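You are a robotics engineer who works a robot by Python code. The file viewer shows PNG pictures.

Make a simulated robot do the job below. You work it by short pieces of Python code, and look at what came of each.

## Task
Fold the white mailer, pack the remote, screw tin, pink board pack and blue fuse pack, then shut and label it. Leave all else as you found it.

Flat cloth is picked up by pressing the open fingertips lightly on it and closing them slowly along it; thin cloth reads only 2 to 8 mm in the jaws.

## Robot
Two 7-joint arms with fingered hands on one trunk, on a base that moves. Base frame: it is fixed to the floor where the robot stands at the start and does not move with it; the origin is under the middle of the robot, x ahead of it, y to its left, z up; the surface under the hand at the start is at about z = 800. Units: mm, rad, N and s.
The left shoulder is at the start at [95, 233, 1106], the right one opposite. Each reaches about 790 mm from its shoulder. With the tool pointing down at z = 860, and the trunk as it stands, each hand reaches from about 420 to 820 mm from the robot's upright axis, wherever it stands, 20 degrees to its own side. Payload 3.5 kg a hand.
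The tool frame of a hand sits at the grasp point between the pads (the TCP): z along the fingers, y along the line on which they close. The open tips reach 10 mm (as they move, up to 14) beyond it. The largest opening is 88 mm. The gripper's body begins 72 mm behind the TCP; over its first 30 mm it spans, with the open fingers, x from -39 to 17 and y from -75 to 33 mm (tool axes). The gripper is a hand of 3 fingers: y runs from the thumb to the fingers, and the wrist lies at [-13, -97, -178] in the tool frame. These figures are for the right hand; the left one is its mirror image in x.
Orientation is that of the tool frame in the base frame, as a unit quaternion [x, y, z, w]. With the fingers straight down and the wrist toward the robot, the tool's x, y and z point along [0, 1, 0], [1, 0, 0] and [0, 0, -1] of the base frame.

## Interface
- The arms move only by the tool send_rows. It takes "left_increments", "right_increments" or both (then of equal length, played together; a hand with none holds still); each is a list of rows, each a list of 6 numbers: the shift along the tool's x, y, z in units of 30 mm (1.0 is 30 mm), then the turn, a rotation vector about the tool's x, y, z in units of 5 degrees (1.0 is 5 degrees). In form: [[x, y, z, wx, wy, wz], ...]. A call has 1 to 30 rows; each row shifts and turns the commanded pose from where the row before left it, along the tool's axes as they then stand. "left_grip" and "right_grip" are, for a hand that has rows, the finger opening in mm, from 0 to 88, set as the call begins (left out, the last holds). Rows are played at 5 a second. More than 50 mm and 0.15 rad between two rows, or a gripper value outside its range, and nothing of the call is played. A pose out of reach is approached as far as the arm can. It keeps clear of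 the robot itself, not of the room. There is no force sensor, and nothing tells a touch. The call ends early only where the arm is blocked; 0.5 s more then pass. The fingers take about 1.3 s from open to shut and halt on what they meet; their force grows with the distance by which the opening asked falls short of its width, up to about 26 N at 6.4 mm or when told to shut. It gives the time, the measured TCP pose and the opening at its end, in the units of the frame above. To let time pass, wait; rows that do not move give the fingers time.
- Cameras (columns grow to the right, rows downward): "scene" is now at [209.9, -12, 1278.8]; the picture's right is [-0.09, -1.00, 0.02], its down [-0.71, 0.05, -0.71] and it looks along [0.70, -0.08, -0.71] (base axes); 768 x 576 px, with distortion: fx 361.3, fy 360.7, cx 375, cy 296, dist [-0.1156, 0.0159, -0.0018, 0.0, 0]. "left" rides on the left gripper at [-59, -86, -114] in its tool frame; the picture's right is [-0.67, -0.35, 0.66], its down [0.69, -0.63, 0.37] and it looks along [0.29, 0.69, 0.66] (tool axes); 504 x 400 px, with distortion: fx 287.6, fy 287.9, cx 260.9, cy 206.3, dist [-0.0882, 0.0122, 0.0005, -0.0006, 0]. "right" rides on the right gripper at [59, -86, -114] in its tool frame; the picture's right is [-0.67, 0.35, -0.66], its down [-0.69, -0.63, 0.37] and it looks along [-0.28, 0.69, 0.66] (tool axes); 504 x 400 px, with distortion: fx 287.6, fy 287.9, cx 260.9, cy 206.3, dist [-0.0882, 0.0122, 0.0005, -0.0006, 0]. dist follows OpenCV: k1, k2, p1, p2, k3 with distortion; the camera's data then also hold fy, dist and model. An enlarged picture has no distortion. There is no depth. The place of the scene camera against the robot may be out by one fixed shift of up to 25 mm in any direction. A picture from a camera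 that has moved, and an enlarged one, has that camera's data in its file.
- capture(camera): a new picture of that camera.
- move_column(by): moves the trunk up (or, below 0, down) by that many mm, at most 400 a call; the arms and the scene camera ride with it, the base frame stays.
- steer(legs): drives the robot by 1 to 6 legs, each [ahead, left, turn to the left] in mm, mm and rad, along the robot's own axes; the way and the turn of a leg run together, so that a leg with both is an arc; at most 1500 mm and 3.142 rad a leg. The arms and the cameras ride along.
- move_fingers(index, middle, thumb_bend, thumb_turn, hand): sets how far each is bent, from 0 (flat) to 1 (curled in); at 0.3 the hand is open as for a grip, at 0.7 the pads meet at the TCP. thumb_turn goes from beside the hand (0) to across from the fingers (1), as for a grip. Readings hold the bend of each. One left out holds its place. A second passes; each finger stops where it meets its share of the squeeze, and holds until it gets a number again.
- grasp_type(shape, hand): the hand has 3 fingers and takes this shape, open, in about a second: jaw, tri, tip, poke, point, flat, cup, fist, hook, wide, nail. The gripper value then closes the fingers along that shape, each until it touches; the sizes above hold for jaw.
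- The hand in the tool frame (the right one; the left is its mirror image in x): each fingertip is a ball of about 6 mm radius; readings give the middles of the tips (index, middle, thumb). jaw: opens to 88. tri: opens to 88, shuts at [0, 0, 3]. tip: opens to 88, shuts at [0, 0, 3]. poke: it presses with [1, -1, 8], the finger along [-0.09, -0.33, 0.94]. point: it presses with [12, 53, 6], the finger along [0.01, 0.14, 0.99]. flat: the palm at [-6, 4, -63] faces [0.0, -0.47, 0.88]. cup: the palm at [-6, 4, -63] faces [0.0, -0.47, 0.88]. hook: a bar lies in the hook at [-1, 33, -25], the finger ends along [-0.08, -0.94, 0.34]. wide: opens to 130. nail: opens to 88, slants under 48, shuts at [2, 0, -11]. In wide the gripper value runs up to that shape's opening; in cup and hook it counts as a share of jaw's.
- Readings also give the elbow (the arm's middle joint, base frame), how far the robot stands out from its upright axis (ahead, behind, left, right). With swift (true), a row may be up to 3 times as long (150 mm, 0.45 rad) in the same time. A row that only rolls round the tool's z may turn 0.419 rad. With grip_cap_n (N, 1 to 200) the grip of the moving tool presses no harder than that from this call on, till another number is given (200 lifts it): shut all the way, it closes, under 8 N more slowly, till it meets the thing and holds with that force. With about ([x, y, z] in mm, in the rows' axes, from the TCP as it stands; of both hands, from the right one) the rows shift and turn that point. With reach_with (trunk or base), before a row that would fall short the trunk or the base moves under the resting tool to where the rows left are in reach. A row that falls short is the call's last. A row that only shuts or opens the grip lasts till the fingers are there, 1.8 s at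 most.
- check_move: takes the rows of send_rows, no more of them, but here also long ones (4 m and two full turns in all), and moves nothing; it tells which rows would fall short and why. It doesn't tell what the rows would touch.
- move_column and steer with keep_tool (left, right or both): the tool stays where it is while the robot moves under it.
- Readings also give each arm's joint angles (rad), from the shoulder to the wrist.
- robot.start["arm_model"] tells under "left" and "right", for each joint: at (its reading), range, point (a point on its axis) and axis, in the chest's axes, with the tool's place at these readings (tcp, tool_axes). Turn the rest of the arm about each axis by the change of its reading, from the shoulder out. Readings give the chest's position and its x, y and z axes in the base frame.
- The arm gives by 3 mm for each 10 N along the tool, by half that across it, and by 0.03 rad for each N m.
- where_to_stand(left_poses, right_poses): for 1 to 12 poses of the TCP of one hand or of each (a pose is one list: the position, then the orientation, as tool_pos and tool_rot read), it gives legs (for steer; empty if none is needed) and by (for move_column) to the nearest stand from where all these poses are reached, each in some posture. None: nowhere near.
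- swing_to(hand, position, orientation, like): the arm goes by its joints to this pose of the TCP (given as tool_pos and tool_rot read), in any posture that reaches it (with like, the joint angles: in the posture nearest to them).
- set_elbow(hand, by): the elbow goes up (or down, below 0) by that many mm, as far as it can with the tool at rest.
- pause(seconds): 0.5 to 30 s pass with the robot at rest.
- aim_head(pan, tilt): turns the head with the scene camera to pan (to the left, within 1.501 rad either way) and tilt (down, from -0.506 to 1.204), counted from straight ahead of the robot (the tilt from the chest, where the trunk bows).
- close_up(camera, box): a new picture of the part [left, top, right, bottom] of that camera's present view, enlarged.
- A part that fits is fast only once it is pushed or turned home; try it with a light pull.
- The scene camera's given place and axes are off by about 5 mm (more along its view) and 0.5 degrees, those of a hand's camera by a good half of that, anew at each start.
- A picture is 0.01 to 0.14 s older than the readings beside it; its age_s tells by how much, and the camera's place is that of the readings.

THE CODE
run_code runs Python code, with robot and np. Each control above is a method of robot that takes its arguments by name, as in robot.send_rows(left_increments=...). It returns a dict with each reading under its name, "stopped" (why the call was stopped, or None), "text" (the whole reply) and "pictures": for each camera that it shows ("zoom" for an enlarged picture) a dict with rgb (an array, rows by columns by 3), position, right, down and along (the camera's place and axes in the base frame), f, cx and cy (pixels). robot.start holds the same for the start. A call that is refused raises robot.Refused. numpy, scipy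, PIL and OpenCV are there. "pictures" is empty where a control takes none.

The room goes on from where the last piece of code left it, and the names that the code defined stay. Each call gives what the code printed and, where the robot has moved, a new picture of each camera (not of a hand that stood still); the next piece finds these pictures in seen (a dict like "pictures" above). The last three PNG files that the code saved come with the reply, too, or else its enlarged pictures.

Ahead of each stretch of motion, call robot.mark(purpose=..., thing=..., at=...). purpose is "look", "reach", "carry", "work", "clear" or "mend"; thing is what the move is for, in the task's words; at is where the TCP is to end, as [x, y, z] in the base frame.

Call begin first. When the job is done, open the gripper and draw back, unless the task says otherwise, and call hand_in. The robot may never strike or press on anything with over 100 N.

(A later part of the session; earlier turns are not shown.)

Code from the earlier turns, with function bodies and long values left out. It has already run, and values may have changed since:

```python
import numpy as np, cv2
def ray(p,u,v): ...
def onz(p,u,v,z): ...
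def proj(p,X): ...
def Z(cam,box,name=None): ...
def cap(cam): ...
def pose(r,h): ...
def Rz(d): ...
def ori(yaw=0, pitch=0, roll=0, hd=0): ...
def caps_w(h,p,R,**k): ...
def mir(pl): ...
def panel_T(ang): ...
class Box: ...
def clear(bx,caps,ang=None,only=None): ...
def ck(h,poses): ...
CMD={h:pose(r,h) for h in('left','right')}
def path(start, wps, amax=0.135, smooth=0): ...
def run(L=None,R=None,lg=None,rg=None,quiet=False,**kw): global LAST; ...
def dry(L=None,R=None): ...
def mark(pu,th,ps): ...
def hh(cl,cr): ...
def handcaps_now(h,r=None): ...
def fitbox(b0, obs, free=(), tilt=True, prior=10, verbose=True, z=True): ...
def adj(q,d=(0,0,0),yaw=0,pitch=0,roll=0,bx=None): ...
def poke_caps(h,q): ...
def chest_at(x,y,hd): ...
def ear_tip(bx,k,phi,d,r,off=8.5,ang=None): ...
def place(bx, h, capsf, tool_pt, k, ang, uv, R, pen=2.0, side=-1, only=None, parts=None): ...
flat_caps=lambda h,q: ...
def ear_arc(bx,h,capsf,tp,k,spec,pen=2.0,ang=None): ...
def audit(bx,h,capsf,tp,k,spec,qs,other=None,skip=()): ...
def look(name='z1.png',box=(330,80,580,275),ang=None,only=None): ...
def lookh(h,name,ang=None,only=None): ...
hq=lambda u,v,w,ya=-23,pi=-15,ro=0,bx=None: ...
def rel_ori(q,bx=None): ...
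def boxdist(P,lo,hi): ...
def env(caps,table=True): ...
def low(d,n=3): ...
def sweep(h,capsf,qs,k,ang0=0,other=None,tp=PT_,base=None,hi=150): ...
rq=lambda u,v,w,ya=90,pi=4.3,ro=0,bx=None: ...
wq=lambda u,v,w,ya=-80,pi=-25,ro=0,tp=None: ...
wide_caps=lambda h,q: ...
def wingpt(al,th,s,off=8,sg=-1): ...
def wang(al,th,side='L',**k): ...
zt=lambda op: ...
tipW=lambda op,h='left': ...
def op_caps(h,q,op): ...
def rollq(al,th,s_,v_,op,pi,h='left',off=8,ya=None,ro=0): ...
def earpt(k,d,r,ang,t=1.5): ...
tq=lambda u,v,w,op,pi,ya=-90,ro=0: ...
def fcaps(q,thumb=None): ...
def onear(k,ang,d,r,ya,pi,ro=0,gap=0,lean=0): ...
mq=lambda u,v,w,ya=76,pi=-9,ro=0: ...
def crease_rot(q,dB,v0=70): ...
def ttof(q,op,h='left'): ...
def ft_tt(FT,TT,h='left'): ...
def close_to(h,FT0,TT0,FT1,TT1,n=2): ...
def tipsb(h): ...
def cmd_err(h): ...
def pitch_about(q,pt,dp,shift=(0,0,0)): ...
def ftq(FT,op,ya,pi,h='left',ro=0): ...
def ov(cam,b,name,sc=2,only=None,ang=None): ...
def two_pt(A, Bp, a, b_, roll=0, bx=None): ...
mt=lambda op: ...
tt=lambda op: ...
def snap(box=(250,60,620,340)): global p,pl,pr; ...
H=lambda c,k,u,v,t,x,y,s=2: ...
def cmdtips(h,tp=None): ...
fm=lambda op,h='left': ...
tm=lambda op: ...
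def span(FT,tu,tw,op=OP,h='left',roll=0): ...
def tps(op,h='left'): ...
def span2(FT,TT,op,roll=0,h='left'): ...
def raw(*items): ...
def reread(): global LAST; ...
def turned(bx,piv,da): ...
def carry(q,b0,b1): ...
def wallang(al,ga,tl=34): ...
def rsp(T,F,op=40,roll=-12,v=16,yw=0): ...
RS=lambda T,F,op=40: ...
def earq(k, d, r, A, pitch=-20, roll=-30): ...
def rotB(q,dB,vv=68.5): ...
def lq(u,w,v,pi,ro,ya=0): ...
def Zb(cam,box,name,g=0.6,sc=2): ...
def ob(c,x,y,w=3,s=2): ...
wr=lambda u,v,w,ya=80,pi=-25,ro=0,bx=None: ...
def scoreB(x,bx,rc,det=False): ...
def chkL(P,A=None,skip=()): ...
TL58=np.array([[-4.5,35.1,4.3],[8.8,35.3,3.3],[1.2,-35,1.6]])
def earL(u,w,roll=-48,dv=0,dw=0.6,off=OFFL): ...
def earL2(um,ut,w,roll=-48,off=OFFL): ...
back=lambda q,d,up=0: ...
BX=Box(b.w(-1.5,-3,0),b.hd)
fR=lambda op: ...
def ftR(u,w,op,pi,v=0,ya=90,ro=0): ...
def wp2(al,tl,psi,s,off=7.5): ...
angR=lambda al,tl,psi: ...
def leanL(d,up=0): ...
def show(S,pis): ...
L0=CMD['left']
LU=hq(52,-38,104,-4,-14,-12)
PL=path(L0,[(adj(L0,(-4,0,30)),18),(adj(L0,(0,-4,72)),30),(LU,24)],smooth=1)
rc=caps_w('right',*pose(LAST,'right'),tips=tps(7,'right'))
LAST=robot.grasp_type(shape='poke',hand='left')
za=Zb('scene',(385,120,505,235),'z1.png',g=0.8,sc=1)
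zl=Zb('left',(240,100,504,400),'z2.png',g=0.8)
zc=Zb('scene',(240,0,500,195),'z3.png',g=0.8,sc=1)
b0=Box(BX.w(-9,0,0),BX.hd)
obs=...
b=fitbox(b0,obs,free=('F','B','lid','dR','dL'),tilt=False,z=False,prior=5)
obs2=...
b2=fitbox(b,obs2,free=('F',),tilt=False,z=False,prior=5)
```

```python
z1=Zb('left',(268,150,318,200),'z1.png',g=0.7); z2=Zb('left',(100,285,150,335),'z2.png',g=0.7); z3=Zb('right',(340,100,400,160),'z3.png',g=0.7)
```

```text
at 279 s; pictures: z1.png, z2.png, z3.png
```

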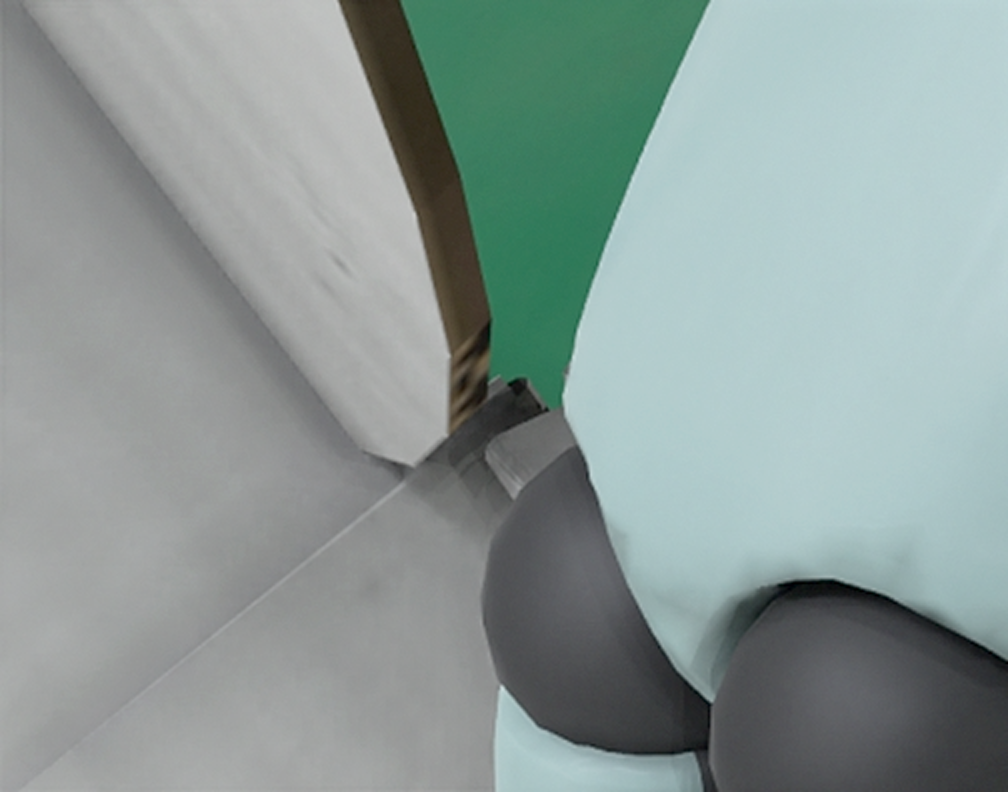

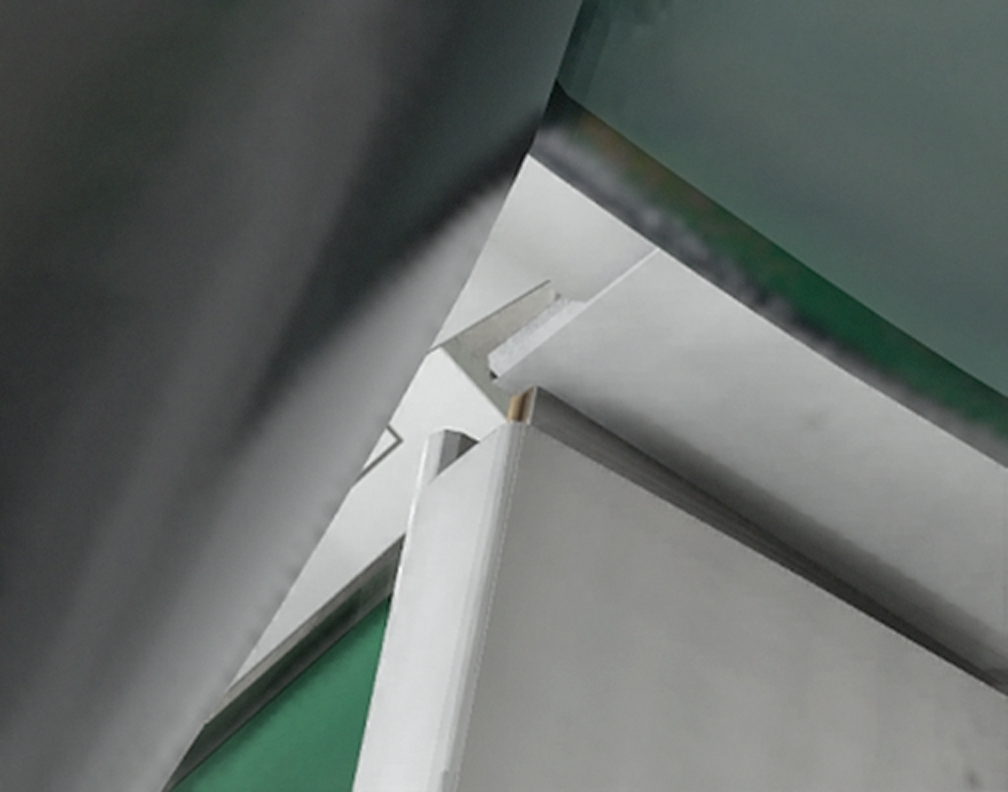

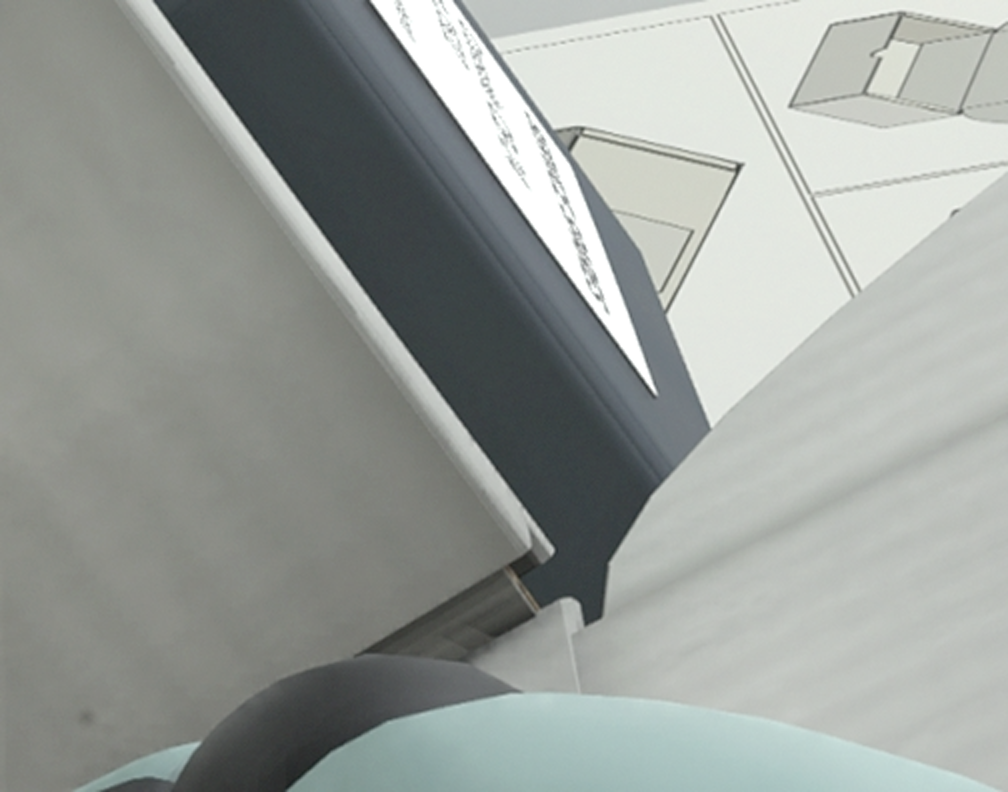

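```python
BX=Box(b.w(0.5,-5,0),-7.4); BX.ang={**b.ang,'B':84,'lid':0}
print(tipsb('left'),tipsb('right')); rc=handcaps_now('right')
oT=(-4,-20,-6)
K=[hq(84,-46,98,*oT),hq(102.5,-46,87,*oT)]
PL=path(CMD['left'],[(K[0],16),(K[1],10)],smooth=1); chkL(PL+[hq(102.5,-46,72,*oT)]); print(ck('left',PL+[hq(102.5,-46,62,*oT)]))
mark('reach','mailer right inner wall top',K[1])
run(L=PL,grip_cap_n=200)
print(tipsb('left'),tipsb('right'))
zl=Zb('left',(230,200,350,320),'z1.png',g=0.8); zr=Zb('right',(190,50,330,190),'z2.png',g=0.7)
```

```text
[[ 58.1 -39.7 102.2]
 [ 40.4 -50.3 138.8]
 [ 52.3 -49.3 136.9]] [[ 95.7  -1.9  24.3]
 [ 95.3  12.4  26.3]
 [114.    2.7  22.9]]
   [ 74.3 -43.2 100.3] [('iR', 31.1, 'idxtip'), ('tR', 31.5, 'idxtip')] [('table', 93.8, 'idxtip')] (35.4, 'idx', 'palm')
   [ 85.7 -45.4  96.2] [('tR', 20.9, 'idxtip'), ('iR', 21.0, 'idxtip')] [('table', 89.7, 'idxtip')] (29.9, 'idx', 'palm')
   [ 94.6 -46.   91.7] [('tR', 12.6, 'idxtip'), ('iR', 13.3, 'idxtip')] [('table', 85.2, 'idxtip')] (25.8, 'idx', 'palm')
   [102.5 -46.   87. ] [('tR', 6.4, 'idxtip'), ('iR', 7.8, 'idxtip')] [('table', 80.5, 'idxtip')] (22.3, 'midpip', 'palm')
   [102.5 -46.   72. ] [('tR', -6.5, 'idxtip'), ('iR', -6.5, 'idxtip')] [('table', 65.5, 'idxtip')] (17.0, 'midpip', 'palm')
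every row is in reach
left uvw [ 99.2 -44.5  86.3] err [-0.9  1.7 -2. ] rot(deg) [ 0.  -0.4  0.2] open 0.3 [0.71, 0.93, 1.0, 1.0] tips [[-1.7, -0.9, 1.9], [6.6, -3.4, -39.2], [-4.4, -2.1, -34.4]]
right uvw [115.1   3.2  23.8] err [ 0.2  1.9 -0.2] rot(deg) [-0.1 -0.2 -0.2] open 11.7 [0.58, 0.59, 0.7, 1.0] tips [[5.1, 19.0, 2.7], [-9.7, 19.1, 1.9], [-0.2, 2.1, 1.0]]
t 280.6 stopped None chest [3.9, -524.6, 1094.0]
[[101.1 -44.8  84.4]
 [ 87.2 -60.  121. ]
 [ 98.8 -58.3 118.2]] [[ 95.9  -1.9  24.4]
 [ 96.   12.9  25.2]
 [112.9   3.4  23.2]]
at 281 s; pictures: scene, left, z1.png, z2.png
```

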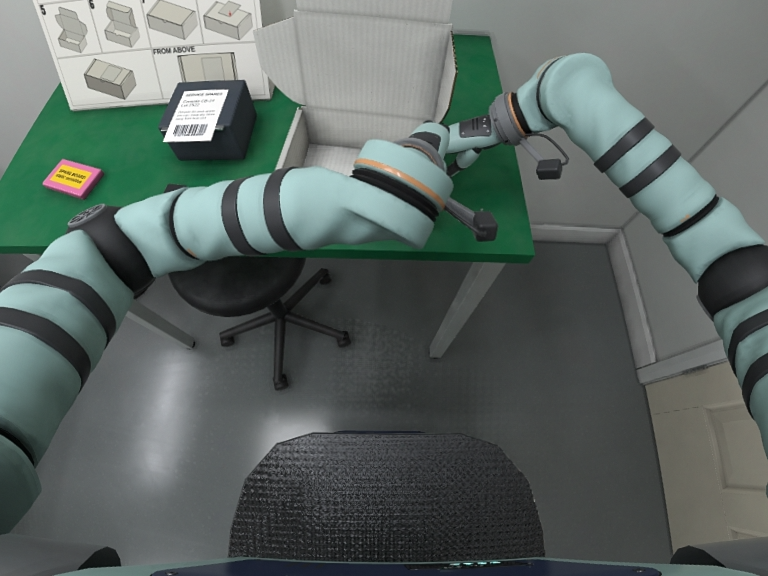

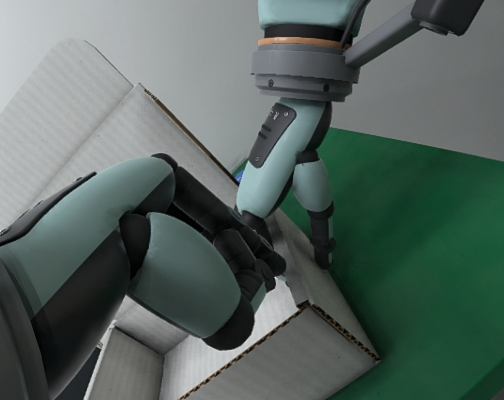

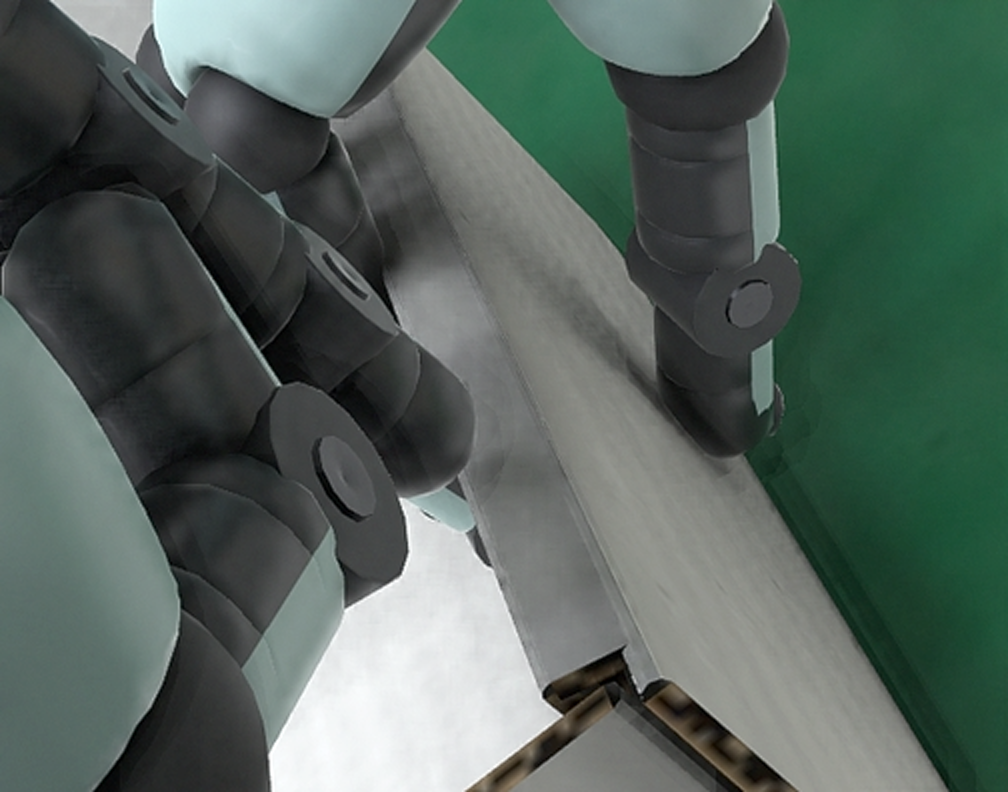

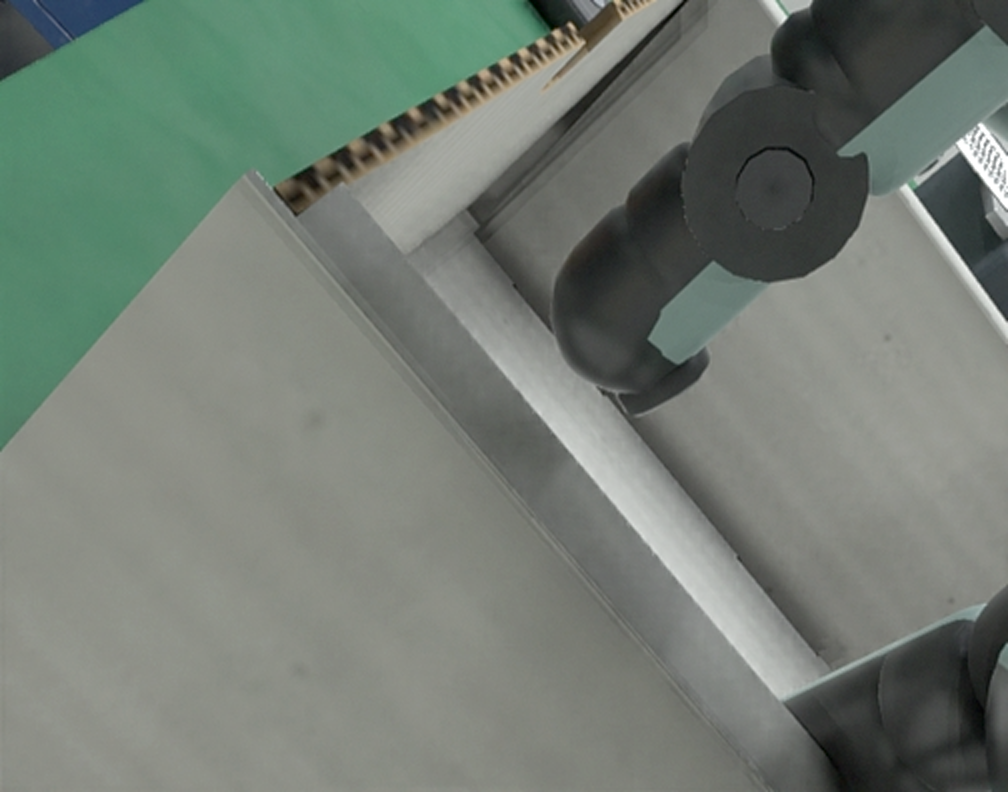

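```python
def perp_eq(cam,ball,e1_,e2_,P0):
    # signed distance of the ball centre from the plane through the camera and the silhouette line
    s=lambda xy:((xy[0]+.5)/2-.5,(xy[1]+.5)/2-.5)
    o,d1=ray(cam,*s(e1_)); _,d2=ray(cam,*s(e2_)); n=np.cross(d1,d2); n/=np.linalg.norm(n); nb=n@BX.R
    if nb[2]<0: n=-n; nb=-nb
    _,db=ray(cam,*s(ball)); D=np.linalg.norm(P0-o); return nb,float(db@n*D)
P0=pose(LAST,'left')[0]+pose(LAST,'left')[1]@LAST['left_fingertips'][0]
n1,d1=perp_eq(zr,(622,322),(345,185),(785,700),P0); n2,d2=perp_eq(zl,(412,425),(385,275),(545,690),P0)
print(n1.round(2).tolist(),d1,n2.round(2).tolist(),d2,np.linalg.solve([n1[[0,2]],n2[[0,2]]],[d1+1.5,d2+1.5]))
print((proj(zr,P0)+.5)*2,(proj(zl,P0)+.5)*2)
for c in (zr,zl): print((proj(c,[BX.w(102.1,-66.5,72.8),BX.w(102.1,-20,72.8)])+.5)*2)
```

```text
[-0.37, 0.0, 0.93] 8.899620285945199 [-0.92, 0.02, 0.39] 2.376208961689945 [ 0.7 11.5]
[[614.2 347.5]] [[393.9 403.5]]
[[308.  224.1]
 [702.3 675.2]]
[[566.8 645.9]
 [422.4 316.1]]
at 281 s; pictures: none, as the robot has not moved
```

```python
Lp=adj(CMD['left'],(-1.5,0,-3)); Lq=adj(Lp,(-0.5,0,-16))
mark('work','mailer right inner wall: press tabs home',Lq)
run(L=[Lp]+path(Lp,[(Lq,4)]))
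print(tipsb('left'),tipsb('right'))
zl=Zb('left',(255,250,325,320),'z1.png',g=0.8); zr=Zb('right',(190,50,330,190),'z2.png',g=0.7); zl2=Zb('left',(170,200,400,400),'z3.png',g=0.8)
```

```text
left uvw [ 96.7 -46.5  77.9] err [-1.4 -0.3  8.6] rot(deg) [ 0.7 -0.7  0.2] open 0.3 [0.71, 0.93, 1.0, 1.0] tips [[-2.3, 1.0, 1.5], [6.6, -3.4, -39.2], [-4.4, -2.1, -34.4]]
right uvw [113.8   2.1  22.7] err [-1.1  0.8 -1.3] rot(deg) [-0.1 -0.2 -0.2] open 11.6 [0.58, 0.59, 0.7, 1.0] tips [[4.9, 19.8, 3.2], [-9.7, 19.1, 1.9], [-2.0, 2.0, 1.2]]
t 282.3 stopped None chest [1.6, -522.8, 1094.0]
[[ 99.3 -45.3  77.1]
 [ 84.6 -62.5 112.4]
 [ 96.2 -60.7 109.6]] [[ 93.8  -2.8  22.9]
 [ 94.7  11.8  24.1]
 [111.6   4.1  21.9]]
at 282 s; pictures: scene, left, z1.png, z2.png, z3.png
```

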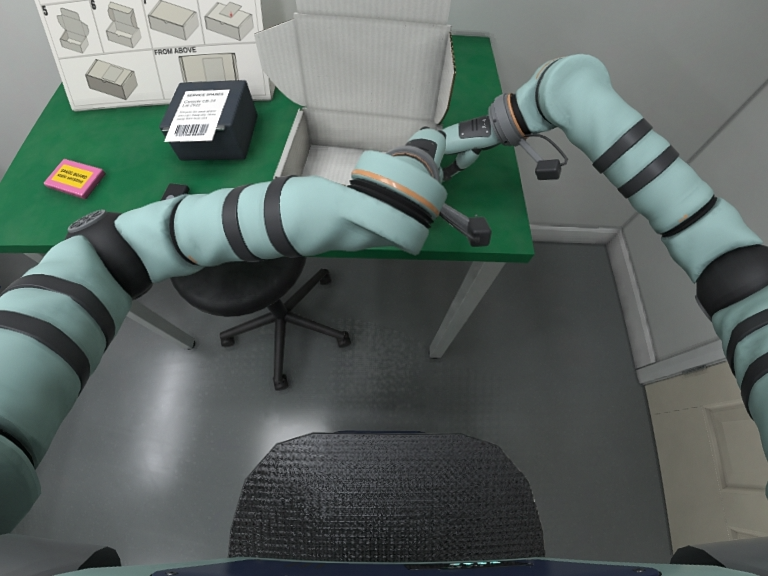

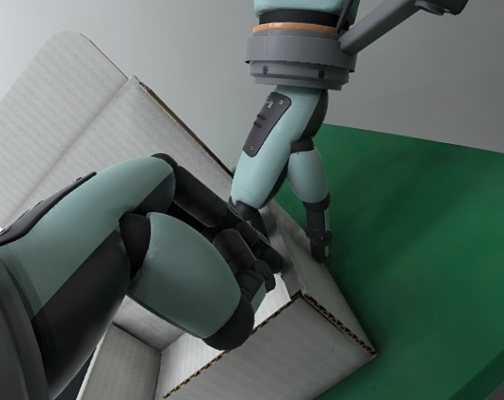

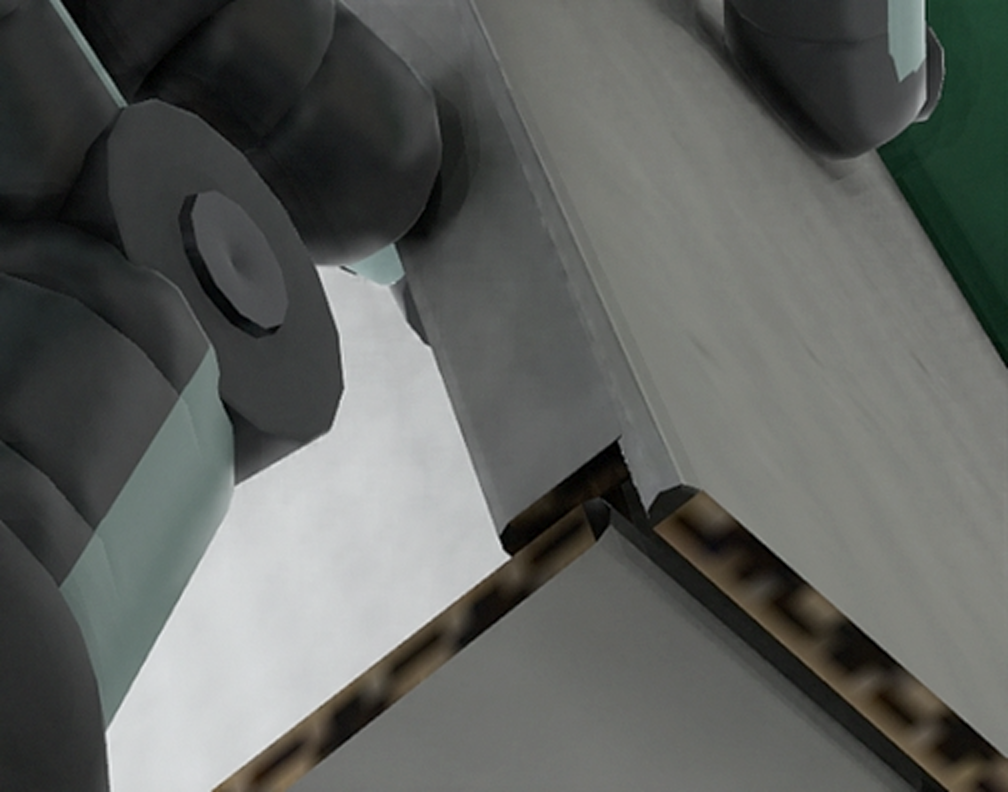

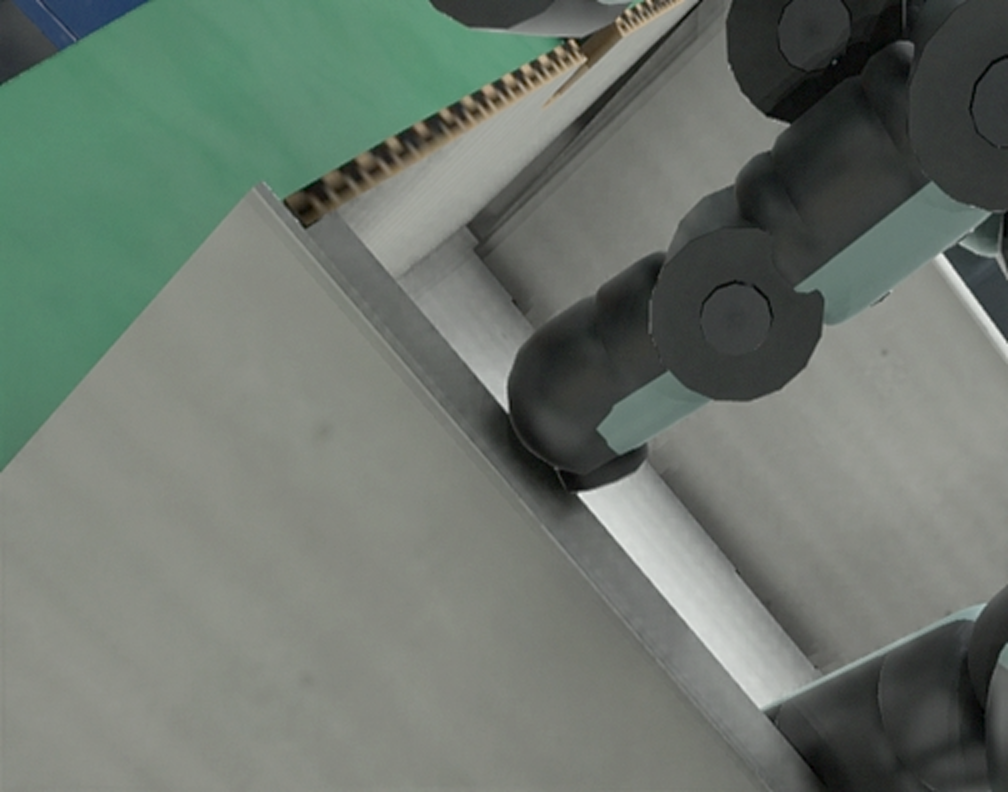

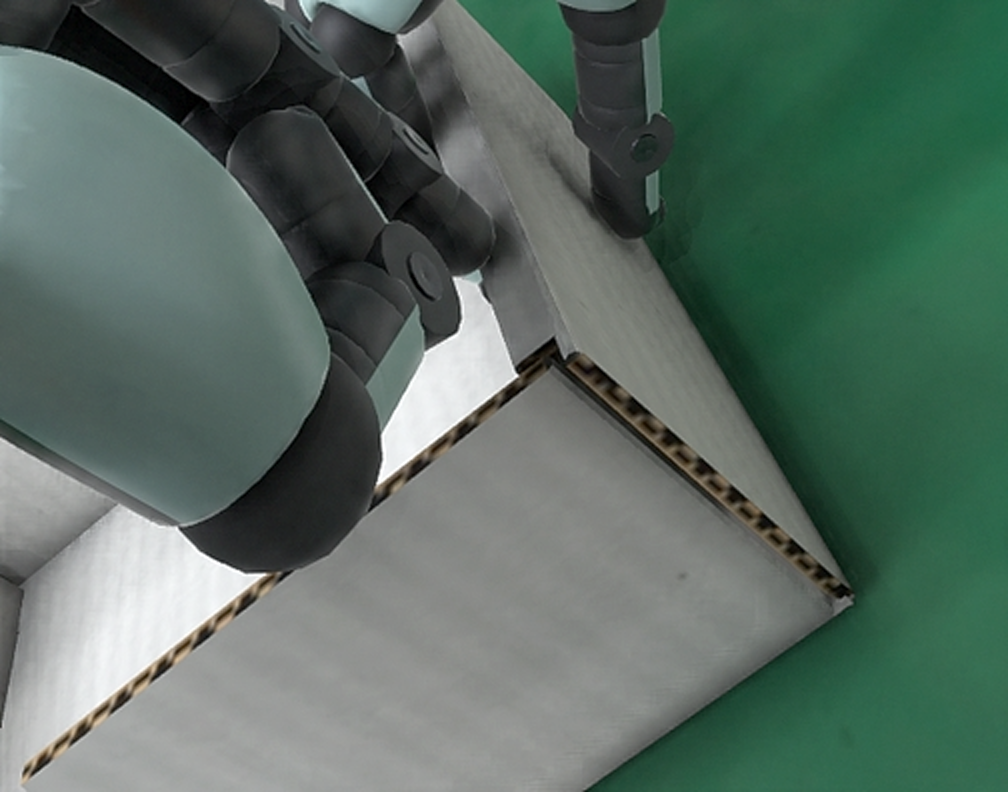

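```python
for tl in (70,76,82,86,90,94):
    Ts=panel_T(angR(90,tl,270)); f=lambda k,u,v,t:BX.w(Ts[k][0]@[u,v,t]+Ts[k][1])
    a=proj(zl,[f('tR',184,-67,0),f('tR',177.8,-67,0),f('F',80,-138,3),f('F',104,-138,3)])*2; d=a[1]-a[0]; d2=a[3]-a[2]
    print(tl,d,np.degrees(np.arctan2(-d[1],d[0])).round(1),np.degrees(np.arctan2(-d2[1],d2[0])).round(1))
z1=Zb('left',(282,280,312,305),'z1.png',g=0.55); z2=Zb('right',(215,72,250,100),'z2.png',g=0.7)
```

```text
70 [133.6 -59.5] 24.0 39.7
76 [127.9 -70. ] 28.7 39.7
82 [120.8 -79.6] 33.4 39.7
86 [115.4 -85.6] 36.6 39.7
90 [109.4 -91.1] 39.8 39.7
94 [102.9 -96.1] 43.0 39.7
at 282 s; pictures: z1.png, z2.png
```

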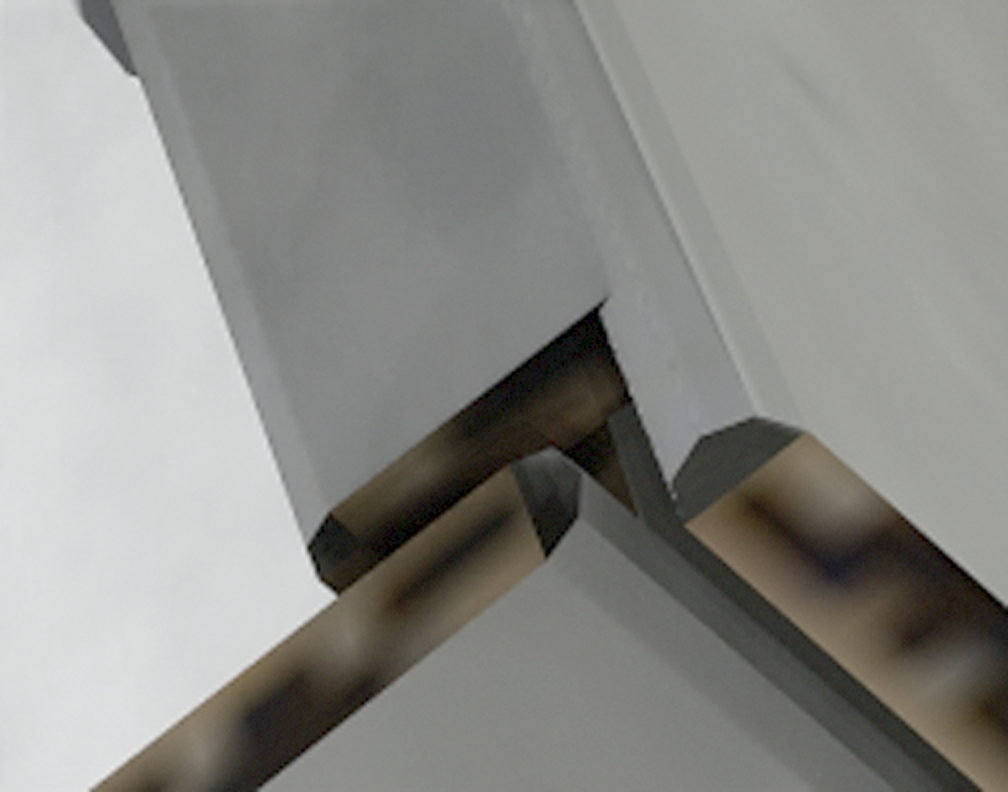

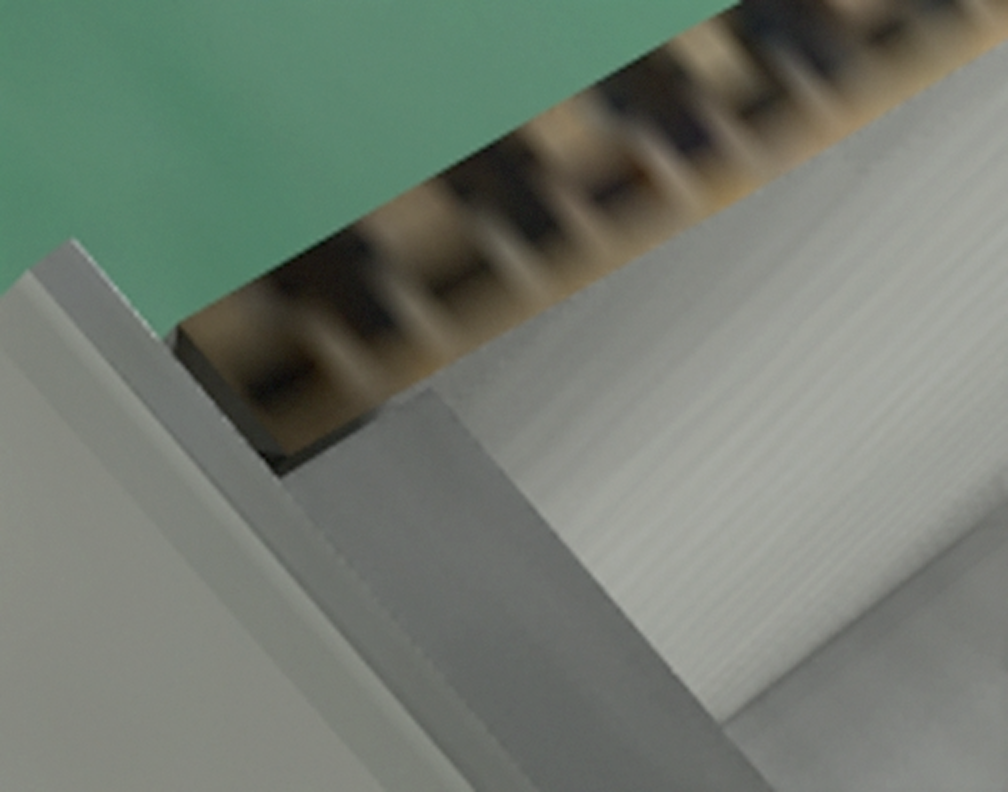

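```python
Lq2=adj(CMD['left'],(0.5,0,-3)); La=adj(CMD['left'],(0,0,30)); LV=hq(10,-62,112,-14,-10,-12)
PL=[Lq2,Lq2]+path(Lq2,[(La,14),(LV,30)],smooth=1)
chkL(PL[3:]); print(ck('left',PL))
mark('work','mailer right inner wall: press tabs home',Lq2)
run(L=PL[:2],quiet=True); print(tipsb('left')[0],cmd_err('left'))
mark('clear','mailer right inner wall',LV)
run(L=PL[2:])
print(tipsb('left'),tipsb('right'))
zl=Zb('left',(260,130,460,290),'z1.png',g=0.8); za=Zb('scene',(385,120,505,235),'z2.png',g=0.8,sc=1)
```

```text
[ 97.9 -46.5  89.6] [('tR', 9.5, 'idxtip'), ('iR', 10.5, 'idxtip')] [('table', 83.1, 'idxtip')] (24.5, 'idx', 'palm')
   [ 85.8 -48.6  98.4] [('tR', 22.6, 'idxtip'), ('iR', 22.8, 'idxtip')] [('table', 91.9, 'idxtip')] (32.9, 'idx', 'palm')
   [ 63.2 -52.6 103.8] [('F', 30.3, 'idxtip'), ('iR', 41.6, 'idxtip')] [('table', 97.3, 'idxtip')] (49.8, 'idx', 'palm')
   [ 36.6 -57.3 107.9] [('F', 32.9, 'idxtip'), ('iR', 65.9, 'idxtip')] [('table', 101.4, 'idxtip')] (71.0, 'idx', 'idx')
   [ 10. -62. 112.] [('F', 36.3, 'idxtip'), ('iR', 91.6, 'idxtip')] [('table', 105.5, 'idxtip')] (94.8, 'idx', 'idx')
every row is in reach
[ 99.9 -46.8  76. ] [-1.  -1.2 11.6]
left uvw [  8.1 -60.3 110.2] err [ 0.5  1.2 -2.9] rot(deg) [ 0.  -0.1 -0.2] open 0.3 [0.71, 0.93, 1.0, 1.0] tips [[-1.9, 0.0, 2.3], [6.6, -3.4, -39.2], [-4.4, -2.1, -34.4]]
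right uvw [114.5   3.9  23.3] err [-0.4  2.6 -0.7] rot(deg) [-0.1 -0.2 -0.2] open 11.4 [0.58, 0.59, 0.7, 1.0] tips [[4.7, 20.1, 2.9], [-9.7, 19.1, 1.9], [-0.1, 2.2, 2.4]]
t 285.5 stopped None chest [2.9, -523.8, 1094.6]
[[ 10.4 -60.6 108.4]
 [ -8.6 -66.2 146. ]
 [  3.3 -67.5 143.9]] [[ 94.2  -0.8  23.9]
 [ 95.4  13.6  24.7]
 [111.9   4.   21.3]]
at 286 s; pictures: scene, left, z1.png, z2.png
```

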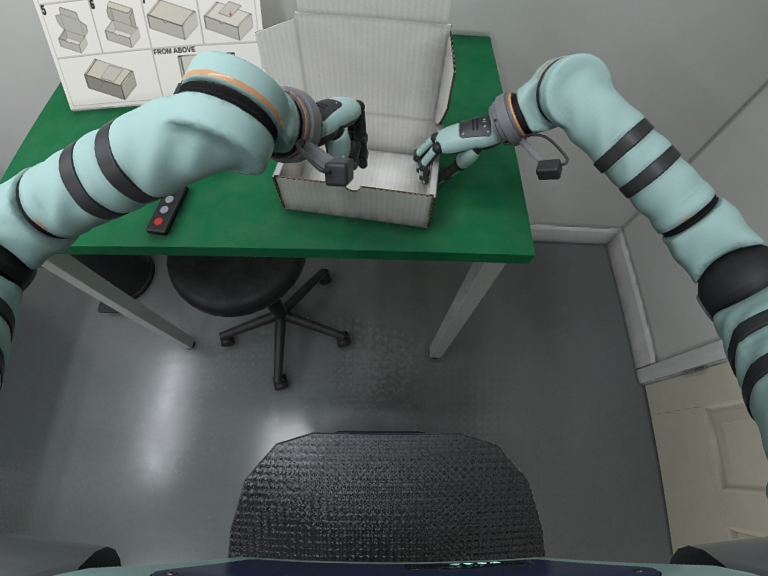

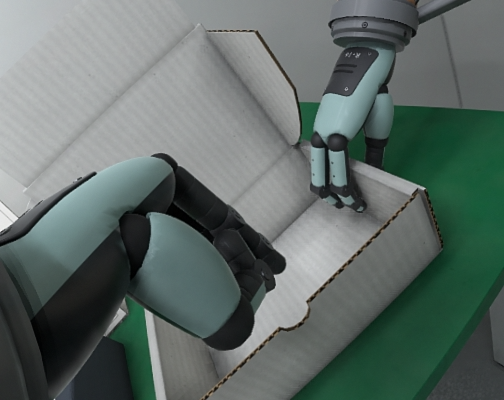

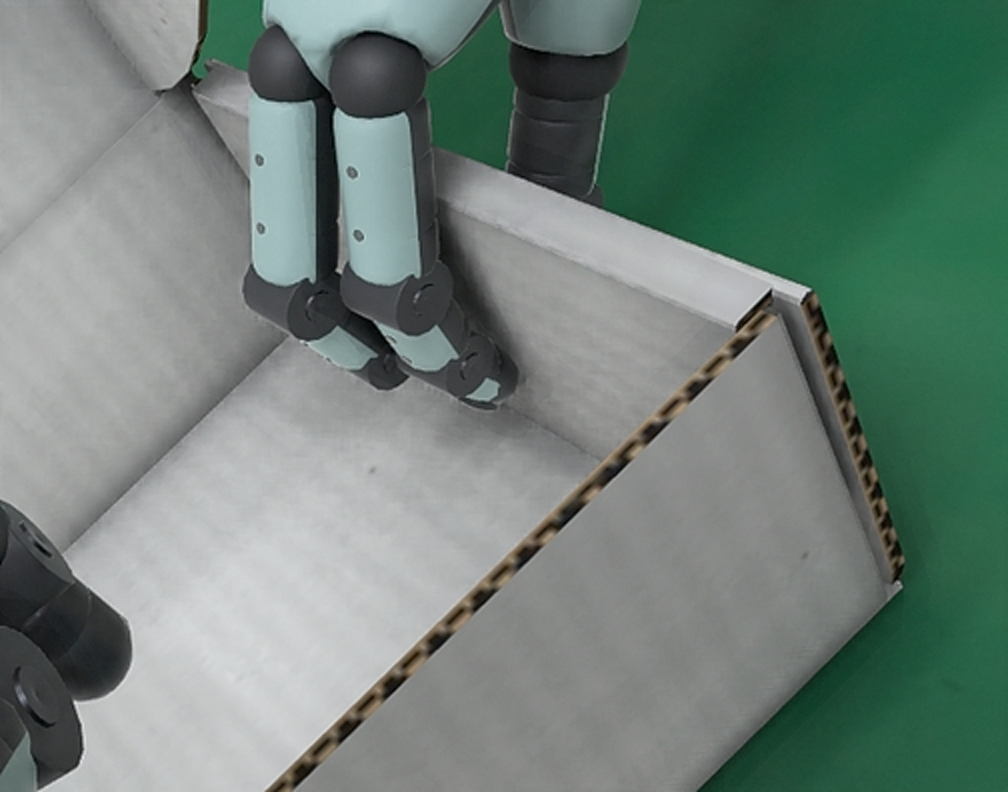

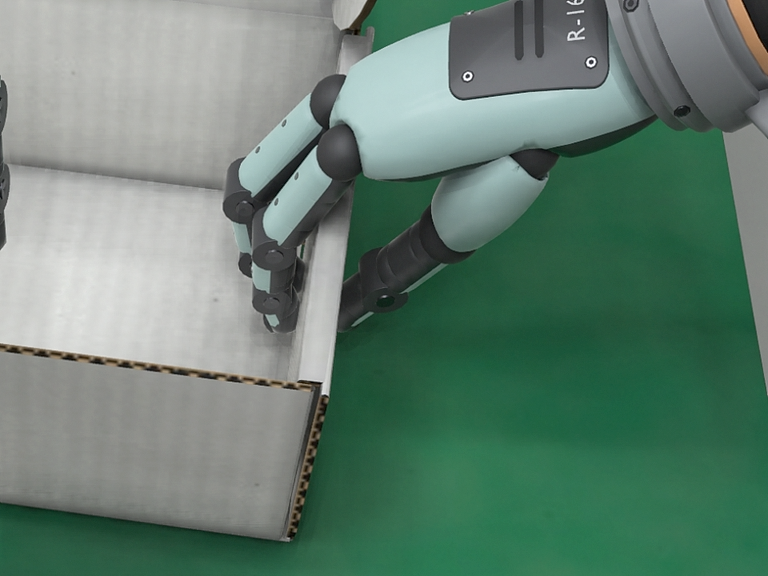

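```python
cs=cap('scene')
for xy in ((148,231),(167,236),(190,186),(169,185)): print(onz(cs,*xy,813))
print('stool',[onz(cs,*xy,30) for xy in ((280,384),(226,341),(345,341))], onz(cs,436,358,0),onz(cs,192,347,0))
print([onz(cs,*xy,470) for xy in ((240,316),(168,268),(303,268))])
za=Z('scene',(130,165,215,245),'z1.png'); zb=Z('scene',(0,240,480,576),'z2.png')
```

```text
[ 450.6 -171.8  813. ]
[ 440.6 -205.5  813. ]
[ 534.1 -220.9  813. ]
[ 538.2 -183.8  813. ]
stool [array([ 355.9, -192.2,   30. ]), array([506.3,  17.4,  30. ]), array([ 506.9, -409.1,   30. ])] [ 450.3 -729.     0. ] [491.  157.5   0. ]
[array([ 439.9, -199. ,  470. ]), array([569.5,  10.1, 470. ]), array([ 564.6, -339.1,  470. ])]
at 286 s; pictures: z1.png, z2.png
```

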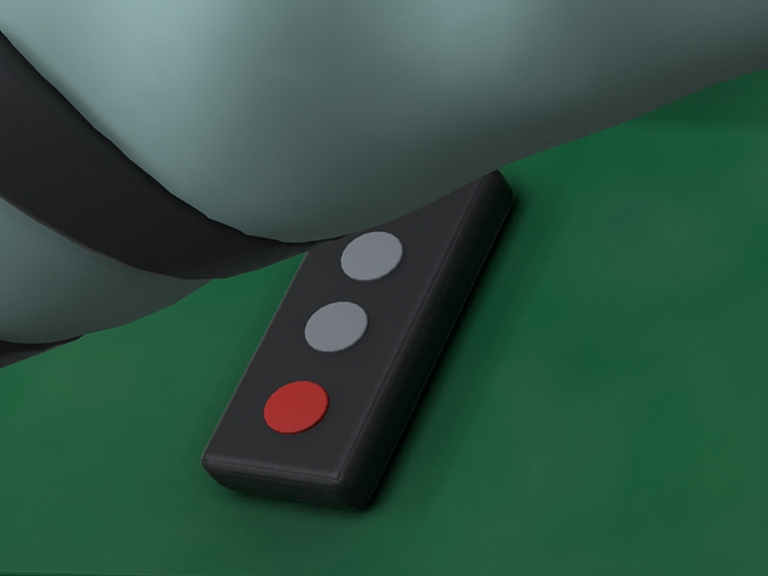

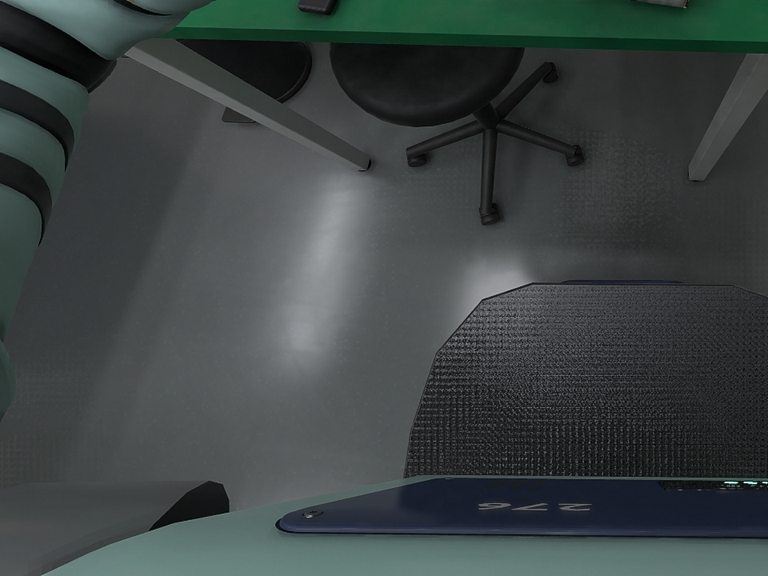

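```python
for h in (812,815,818):
    print(h,[onz(za,*xy,h)[:2] for xy in ((203,462),(343,484),(497,170))],'btn',[onz(za,*xy,h+1)[:2] for xy in ((296,407),(336,326),(372,256))])
print([onz(za,*xy,802)[:2] for xy in ((222,486),(365,508),(517,200))])
zc=Zb('scene',(240,0,500,235),'z1.png',g=0.8,sc=1)
```

```text
812 [array([ 453.8, -166.8]), array([ 447.7, -199.1]), array([ 534.8, -215. ])] btn [array([ 467.5, -184.6]), array([ 489.5, -188.3]), array([ 509.2, -192. ])]
815 [array([ 451.7, -169.1]), array([ 445.7, -201.3]), array([ 532.2, -217. ])] btn [array([ 465.4, -186.8]), array([ 487.2, -190.6]), array([ 506.7, -194.2])]
818 [array([ 449.6, -171.5]), array([ 443.7, -203.4]), array([ 529.6, -219.1])] btn [array([ 463.2, -189.1]), array([ 484.9, -192.8]), array([ 504.3, -196.4])]
[array([ 454.1, -164.8]), array([ 448. , -198.4]), array([ 534.4, -214.8])]
at 286 s; pictures: z1.png
```

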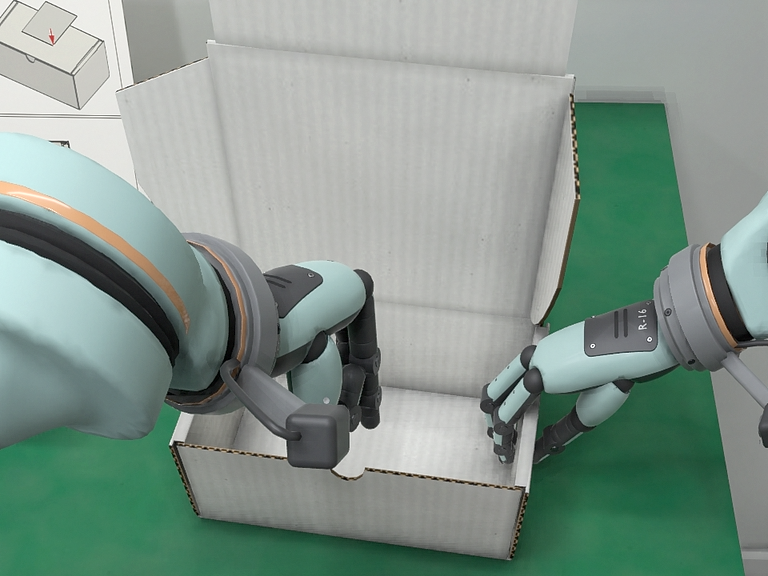

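```python
obs=[H(zc,'F',-105,-138,1.5,177,445,1),H(zc,'F',105,-138,1.5,521,489,1),H(zc,'oL',-108,-70.5,0,197,516,1),H(zc,'oR',108,-70.5,0,513,558,1),H(zc,'lid',-98,272,1.5,210,42,1),H(zc,'lid',98,272,1.5,572,77,1),H(zc,'dL',-158,245,1.5,117,93,1),H(zc,'dR',158,245,1.5,578,197,1)]
BX.ang=angR(90,90,270)
b=fitbox(BX,obs,free=('F','B','lid','dR','dL'),tilt=False,z=False,prior=5)
BX=Box(b.w(0,-3.5,0),b.hd); BX.ang=dict(b.ang)
def W(x,y,z,yaw=0,pitch=0,roll=0): return (np.array([x,y,z],float),ori(yaw,pitch,roll,0))
R0=CMD['right']; R1=(R0[0]+[-3,-92,0.3],Rz(8)@R0[1])
PR=path(R0,[(R1,11)])
LH=W(491,-190,868,-100.4)
PL=path(CMD['left'],[(W(470,-400,915,-48,-6,-6),40),(W(484,-230,900,-92),40),(LH,24)],amax=0.145,smooth=1)
for q in PL:
    c=caps_w('left',*q,tips=tps(70)); print(q[0],low(clear(BX,c),1),low(env(c),2))
dry(L=PL,R=PR)
```

```text
o [ 544.3 -496.7  801. ] rel [-2.3  9.3  0. ] hd -9.6 tilt [0. 0. 0.] {'oL': 90.0, 'tL': 90.0, 'iL': 90.0, 'F': 91.5, 'B': 81.5, 'eBR': 87.4, 'eFR': 87.0, 'lid': 2.9, 'dR': 78.7, 'oR': 90.0, 'eFL': 90.0, 'eBL': 90.0, 'tR': 90.0, 'iR': 90.0, 'dL': 1.6}
res [2.1 1.2 0.7 1.3 1.1 0.4 0.1 0.8]
[ 472.  -467.8  914.4] [('F', 47.5, 'thumbtip')] [('table', 98.8, 'thumbtip'), ('disp', 185.3, 'mid')]
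[ 471.1 -438.3  914.6] [('F', 45.2, 'idxtip')] [('table', 99.9, 'thumbtip'), ('disp', 165.7, 'mid')]
[ 470.9 -408.6  914.4] [('F', 41.0, 'idxtip')] [('table', 100.5, 'thumbtip'), ('label', 143.4, 'thumb')]
[ 472.  -378.2  912.9] [('tL', 37.0, 'midtip')] [('table', 99.7, 'thumbtip'), ('label', 119.8, 'thumb')]
[ 474.3 -347.4  910.4] [('tL', 30.1, 'midtip')] [('table', 97.8, 'thumbtip'), ('label', 100.2, 'thumbtip')]
[ 476.9 -316.4  907.6] [('oL', 34.3, 'idxtip')] [('label', 84.8, 'midtip'), ('table', 95.8, 'thumbtip')]
[ 479.4 -285.4  904.9] [('oL', 53.2, 'idxtip')] [('label', 67.2, 'midtip'), ('remote', 82.7, 'thumbtip')]
[ 482.  -255.1  901.5] [('oL', 78.9, 'idxtip')] [('label', 57.9, 'midtip'), ('remote', 76.4, 'thumbtip')]
[ 484.8 -228.7  894.6] [('oL', 102.1, 'midtip')] [('label', 56.9, 'midtip'), ('remote', 70.2, 'thumbtip')]
[ 487.8 -208.1  882.5] [('oL', 119.9, 'mid')] [('label', 55.7, 'mid'), ('remote', 58.2, 'thumbtip')]
[ 491. -190.  868.] [('oL', 135.2, 'mid')] [('remote', 42.8, 'idxtip'), ('label', 54.5, 'mid')]
11 rows; ['every row is in reach']
at 286 s; pictures: scene
```

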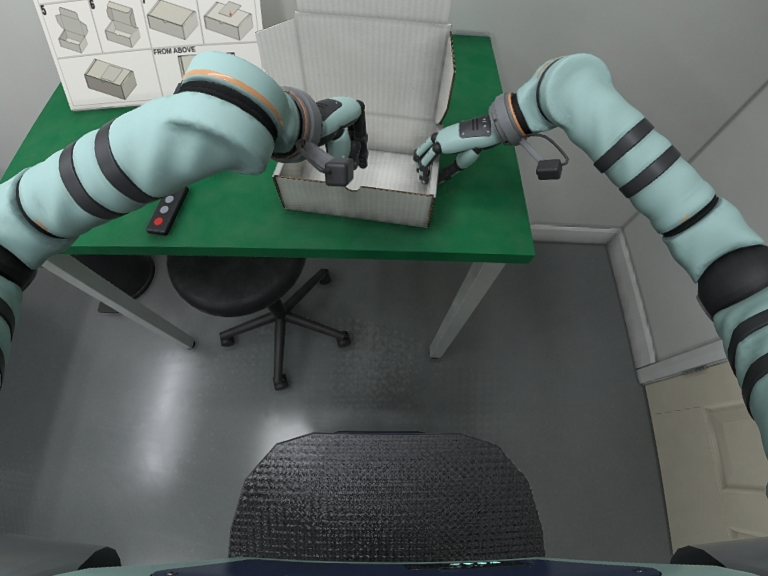

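```python
mark('reach','remote',LH)
LAST=robot.grasp_type(shape='jaw',hand='left')
run(L=PL,R=PR,lg=58)
zc=Zb('scene',(270,0,560,250),'z1.png',g=0.8,sc=1); zl=Zb('left',(170,170,420,400),'z2.png',g=0.8)
pl=cap('left')
```

```text
left uvw [-293.8  -99.2   63.5] err [-0.3  1.  -3.5] rot(deg) [-0.1 -0.  -0.3] open 58.2 [0.43, 0.44, 0.44, 0.99] tips [[-5.5, 35.4, 3.6], [9.6, 34.4, 2.9], [0.1, -35.6, 2.1]]
right uvw [208.8  14.4  24.5] err [0.2 2.1 0.2] rot(deg) [ 0.1 -0.5 -0.4] open 11.4 [0.58, 0.59, 0.7, 1.0] tips [[4.7, 20.1, 2.9], [-9.7, 19.1, 1.9], [-0.1, 2.2, 2.4]]
t 289.9 stopped None chest [3.4, -522.0, 1094.3]
at 290 s; pictures: scene, right, left, z1.png, z2.png
```

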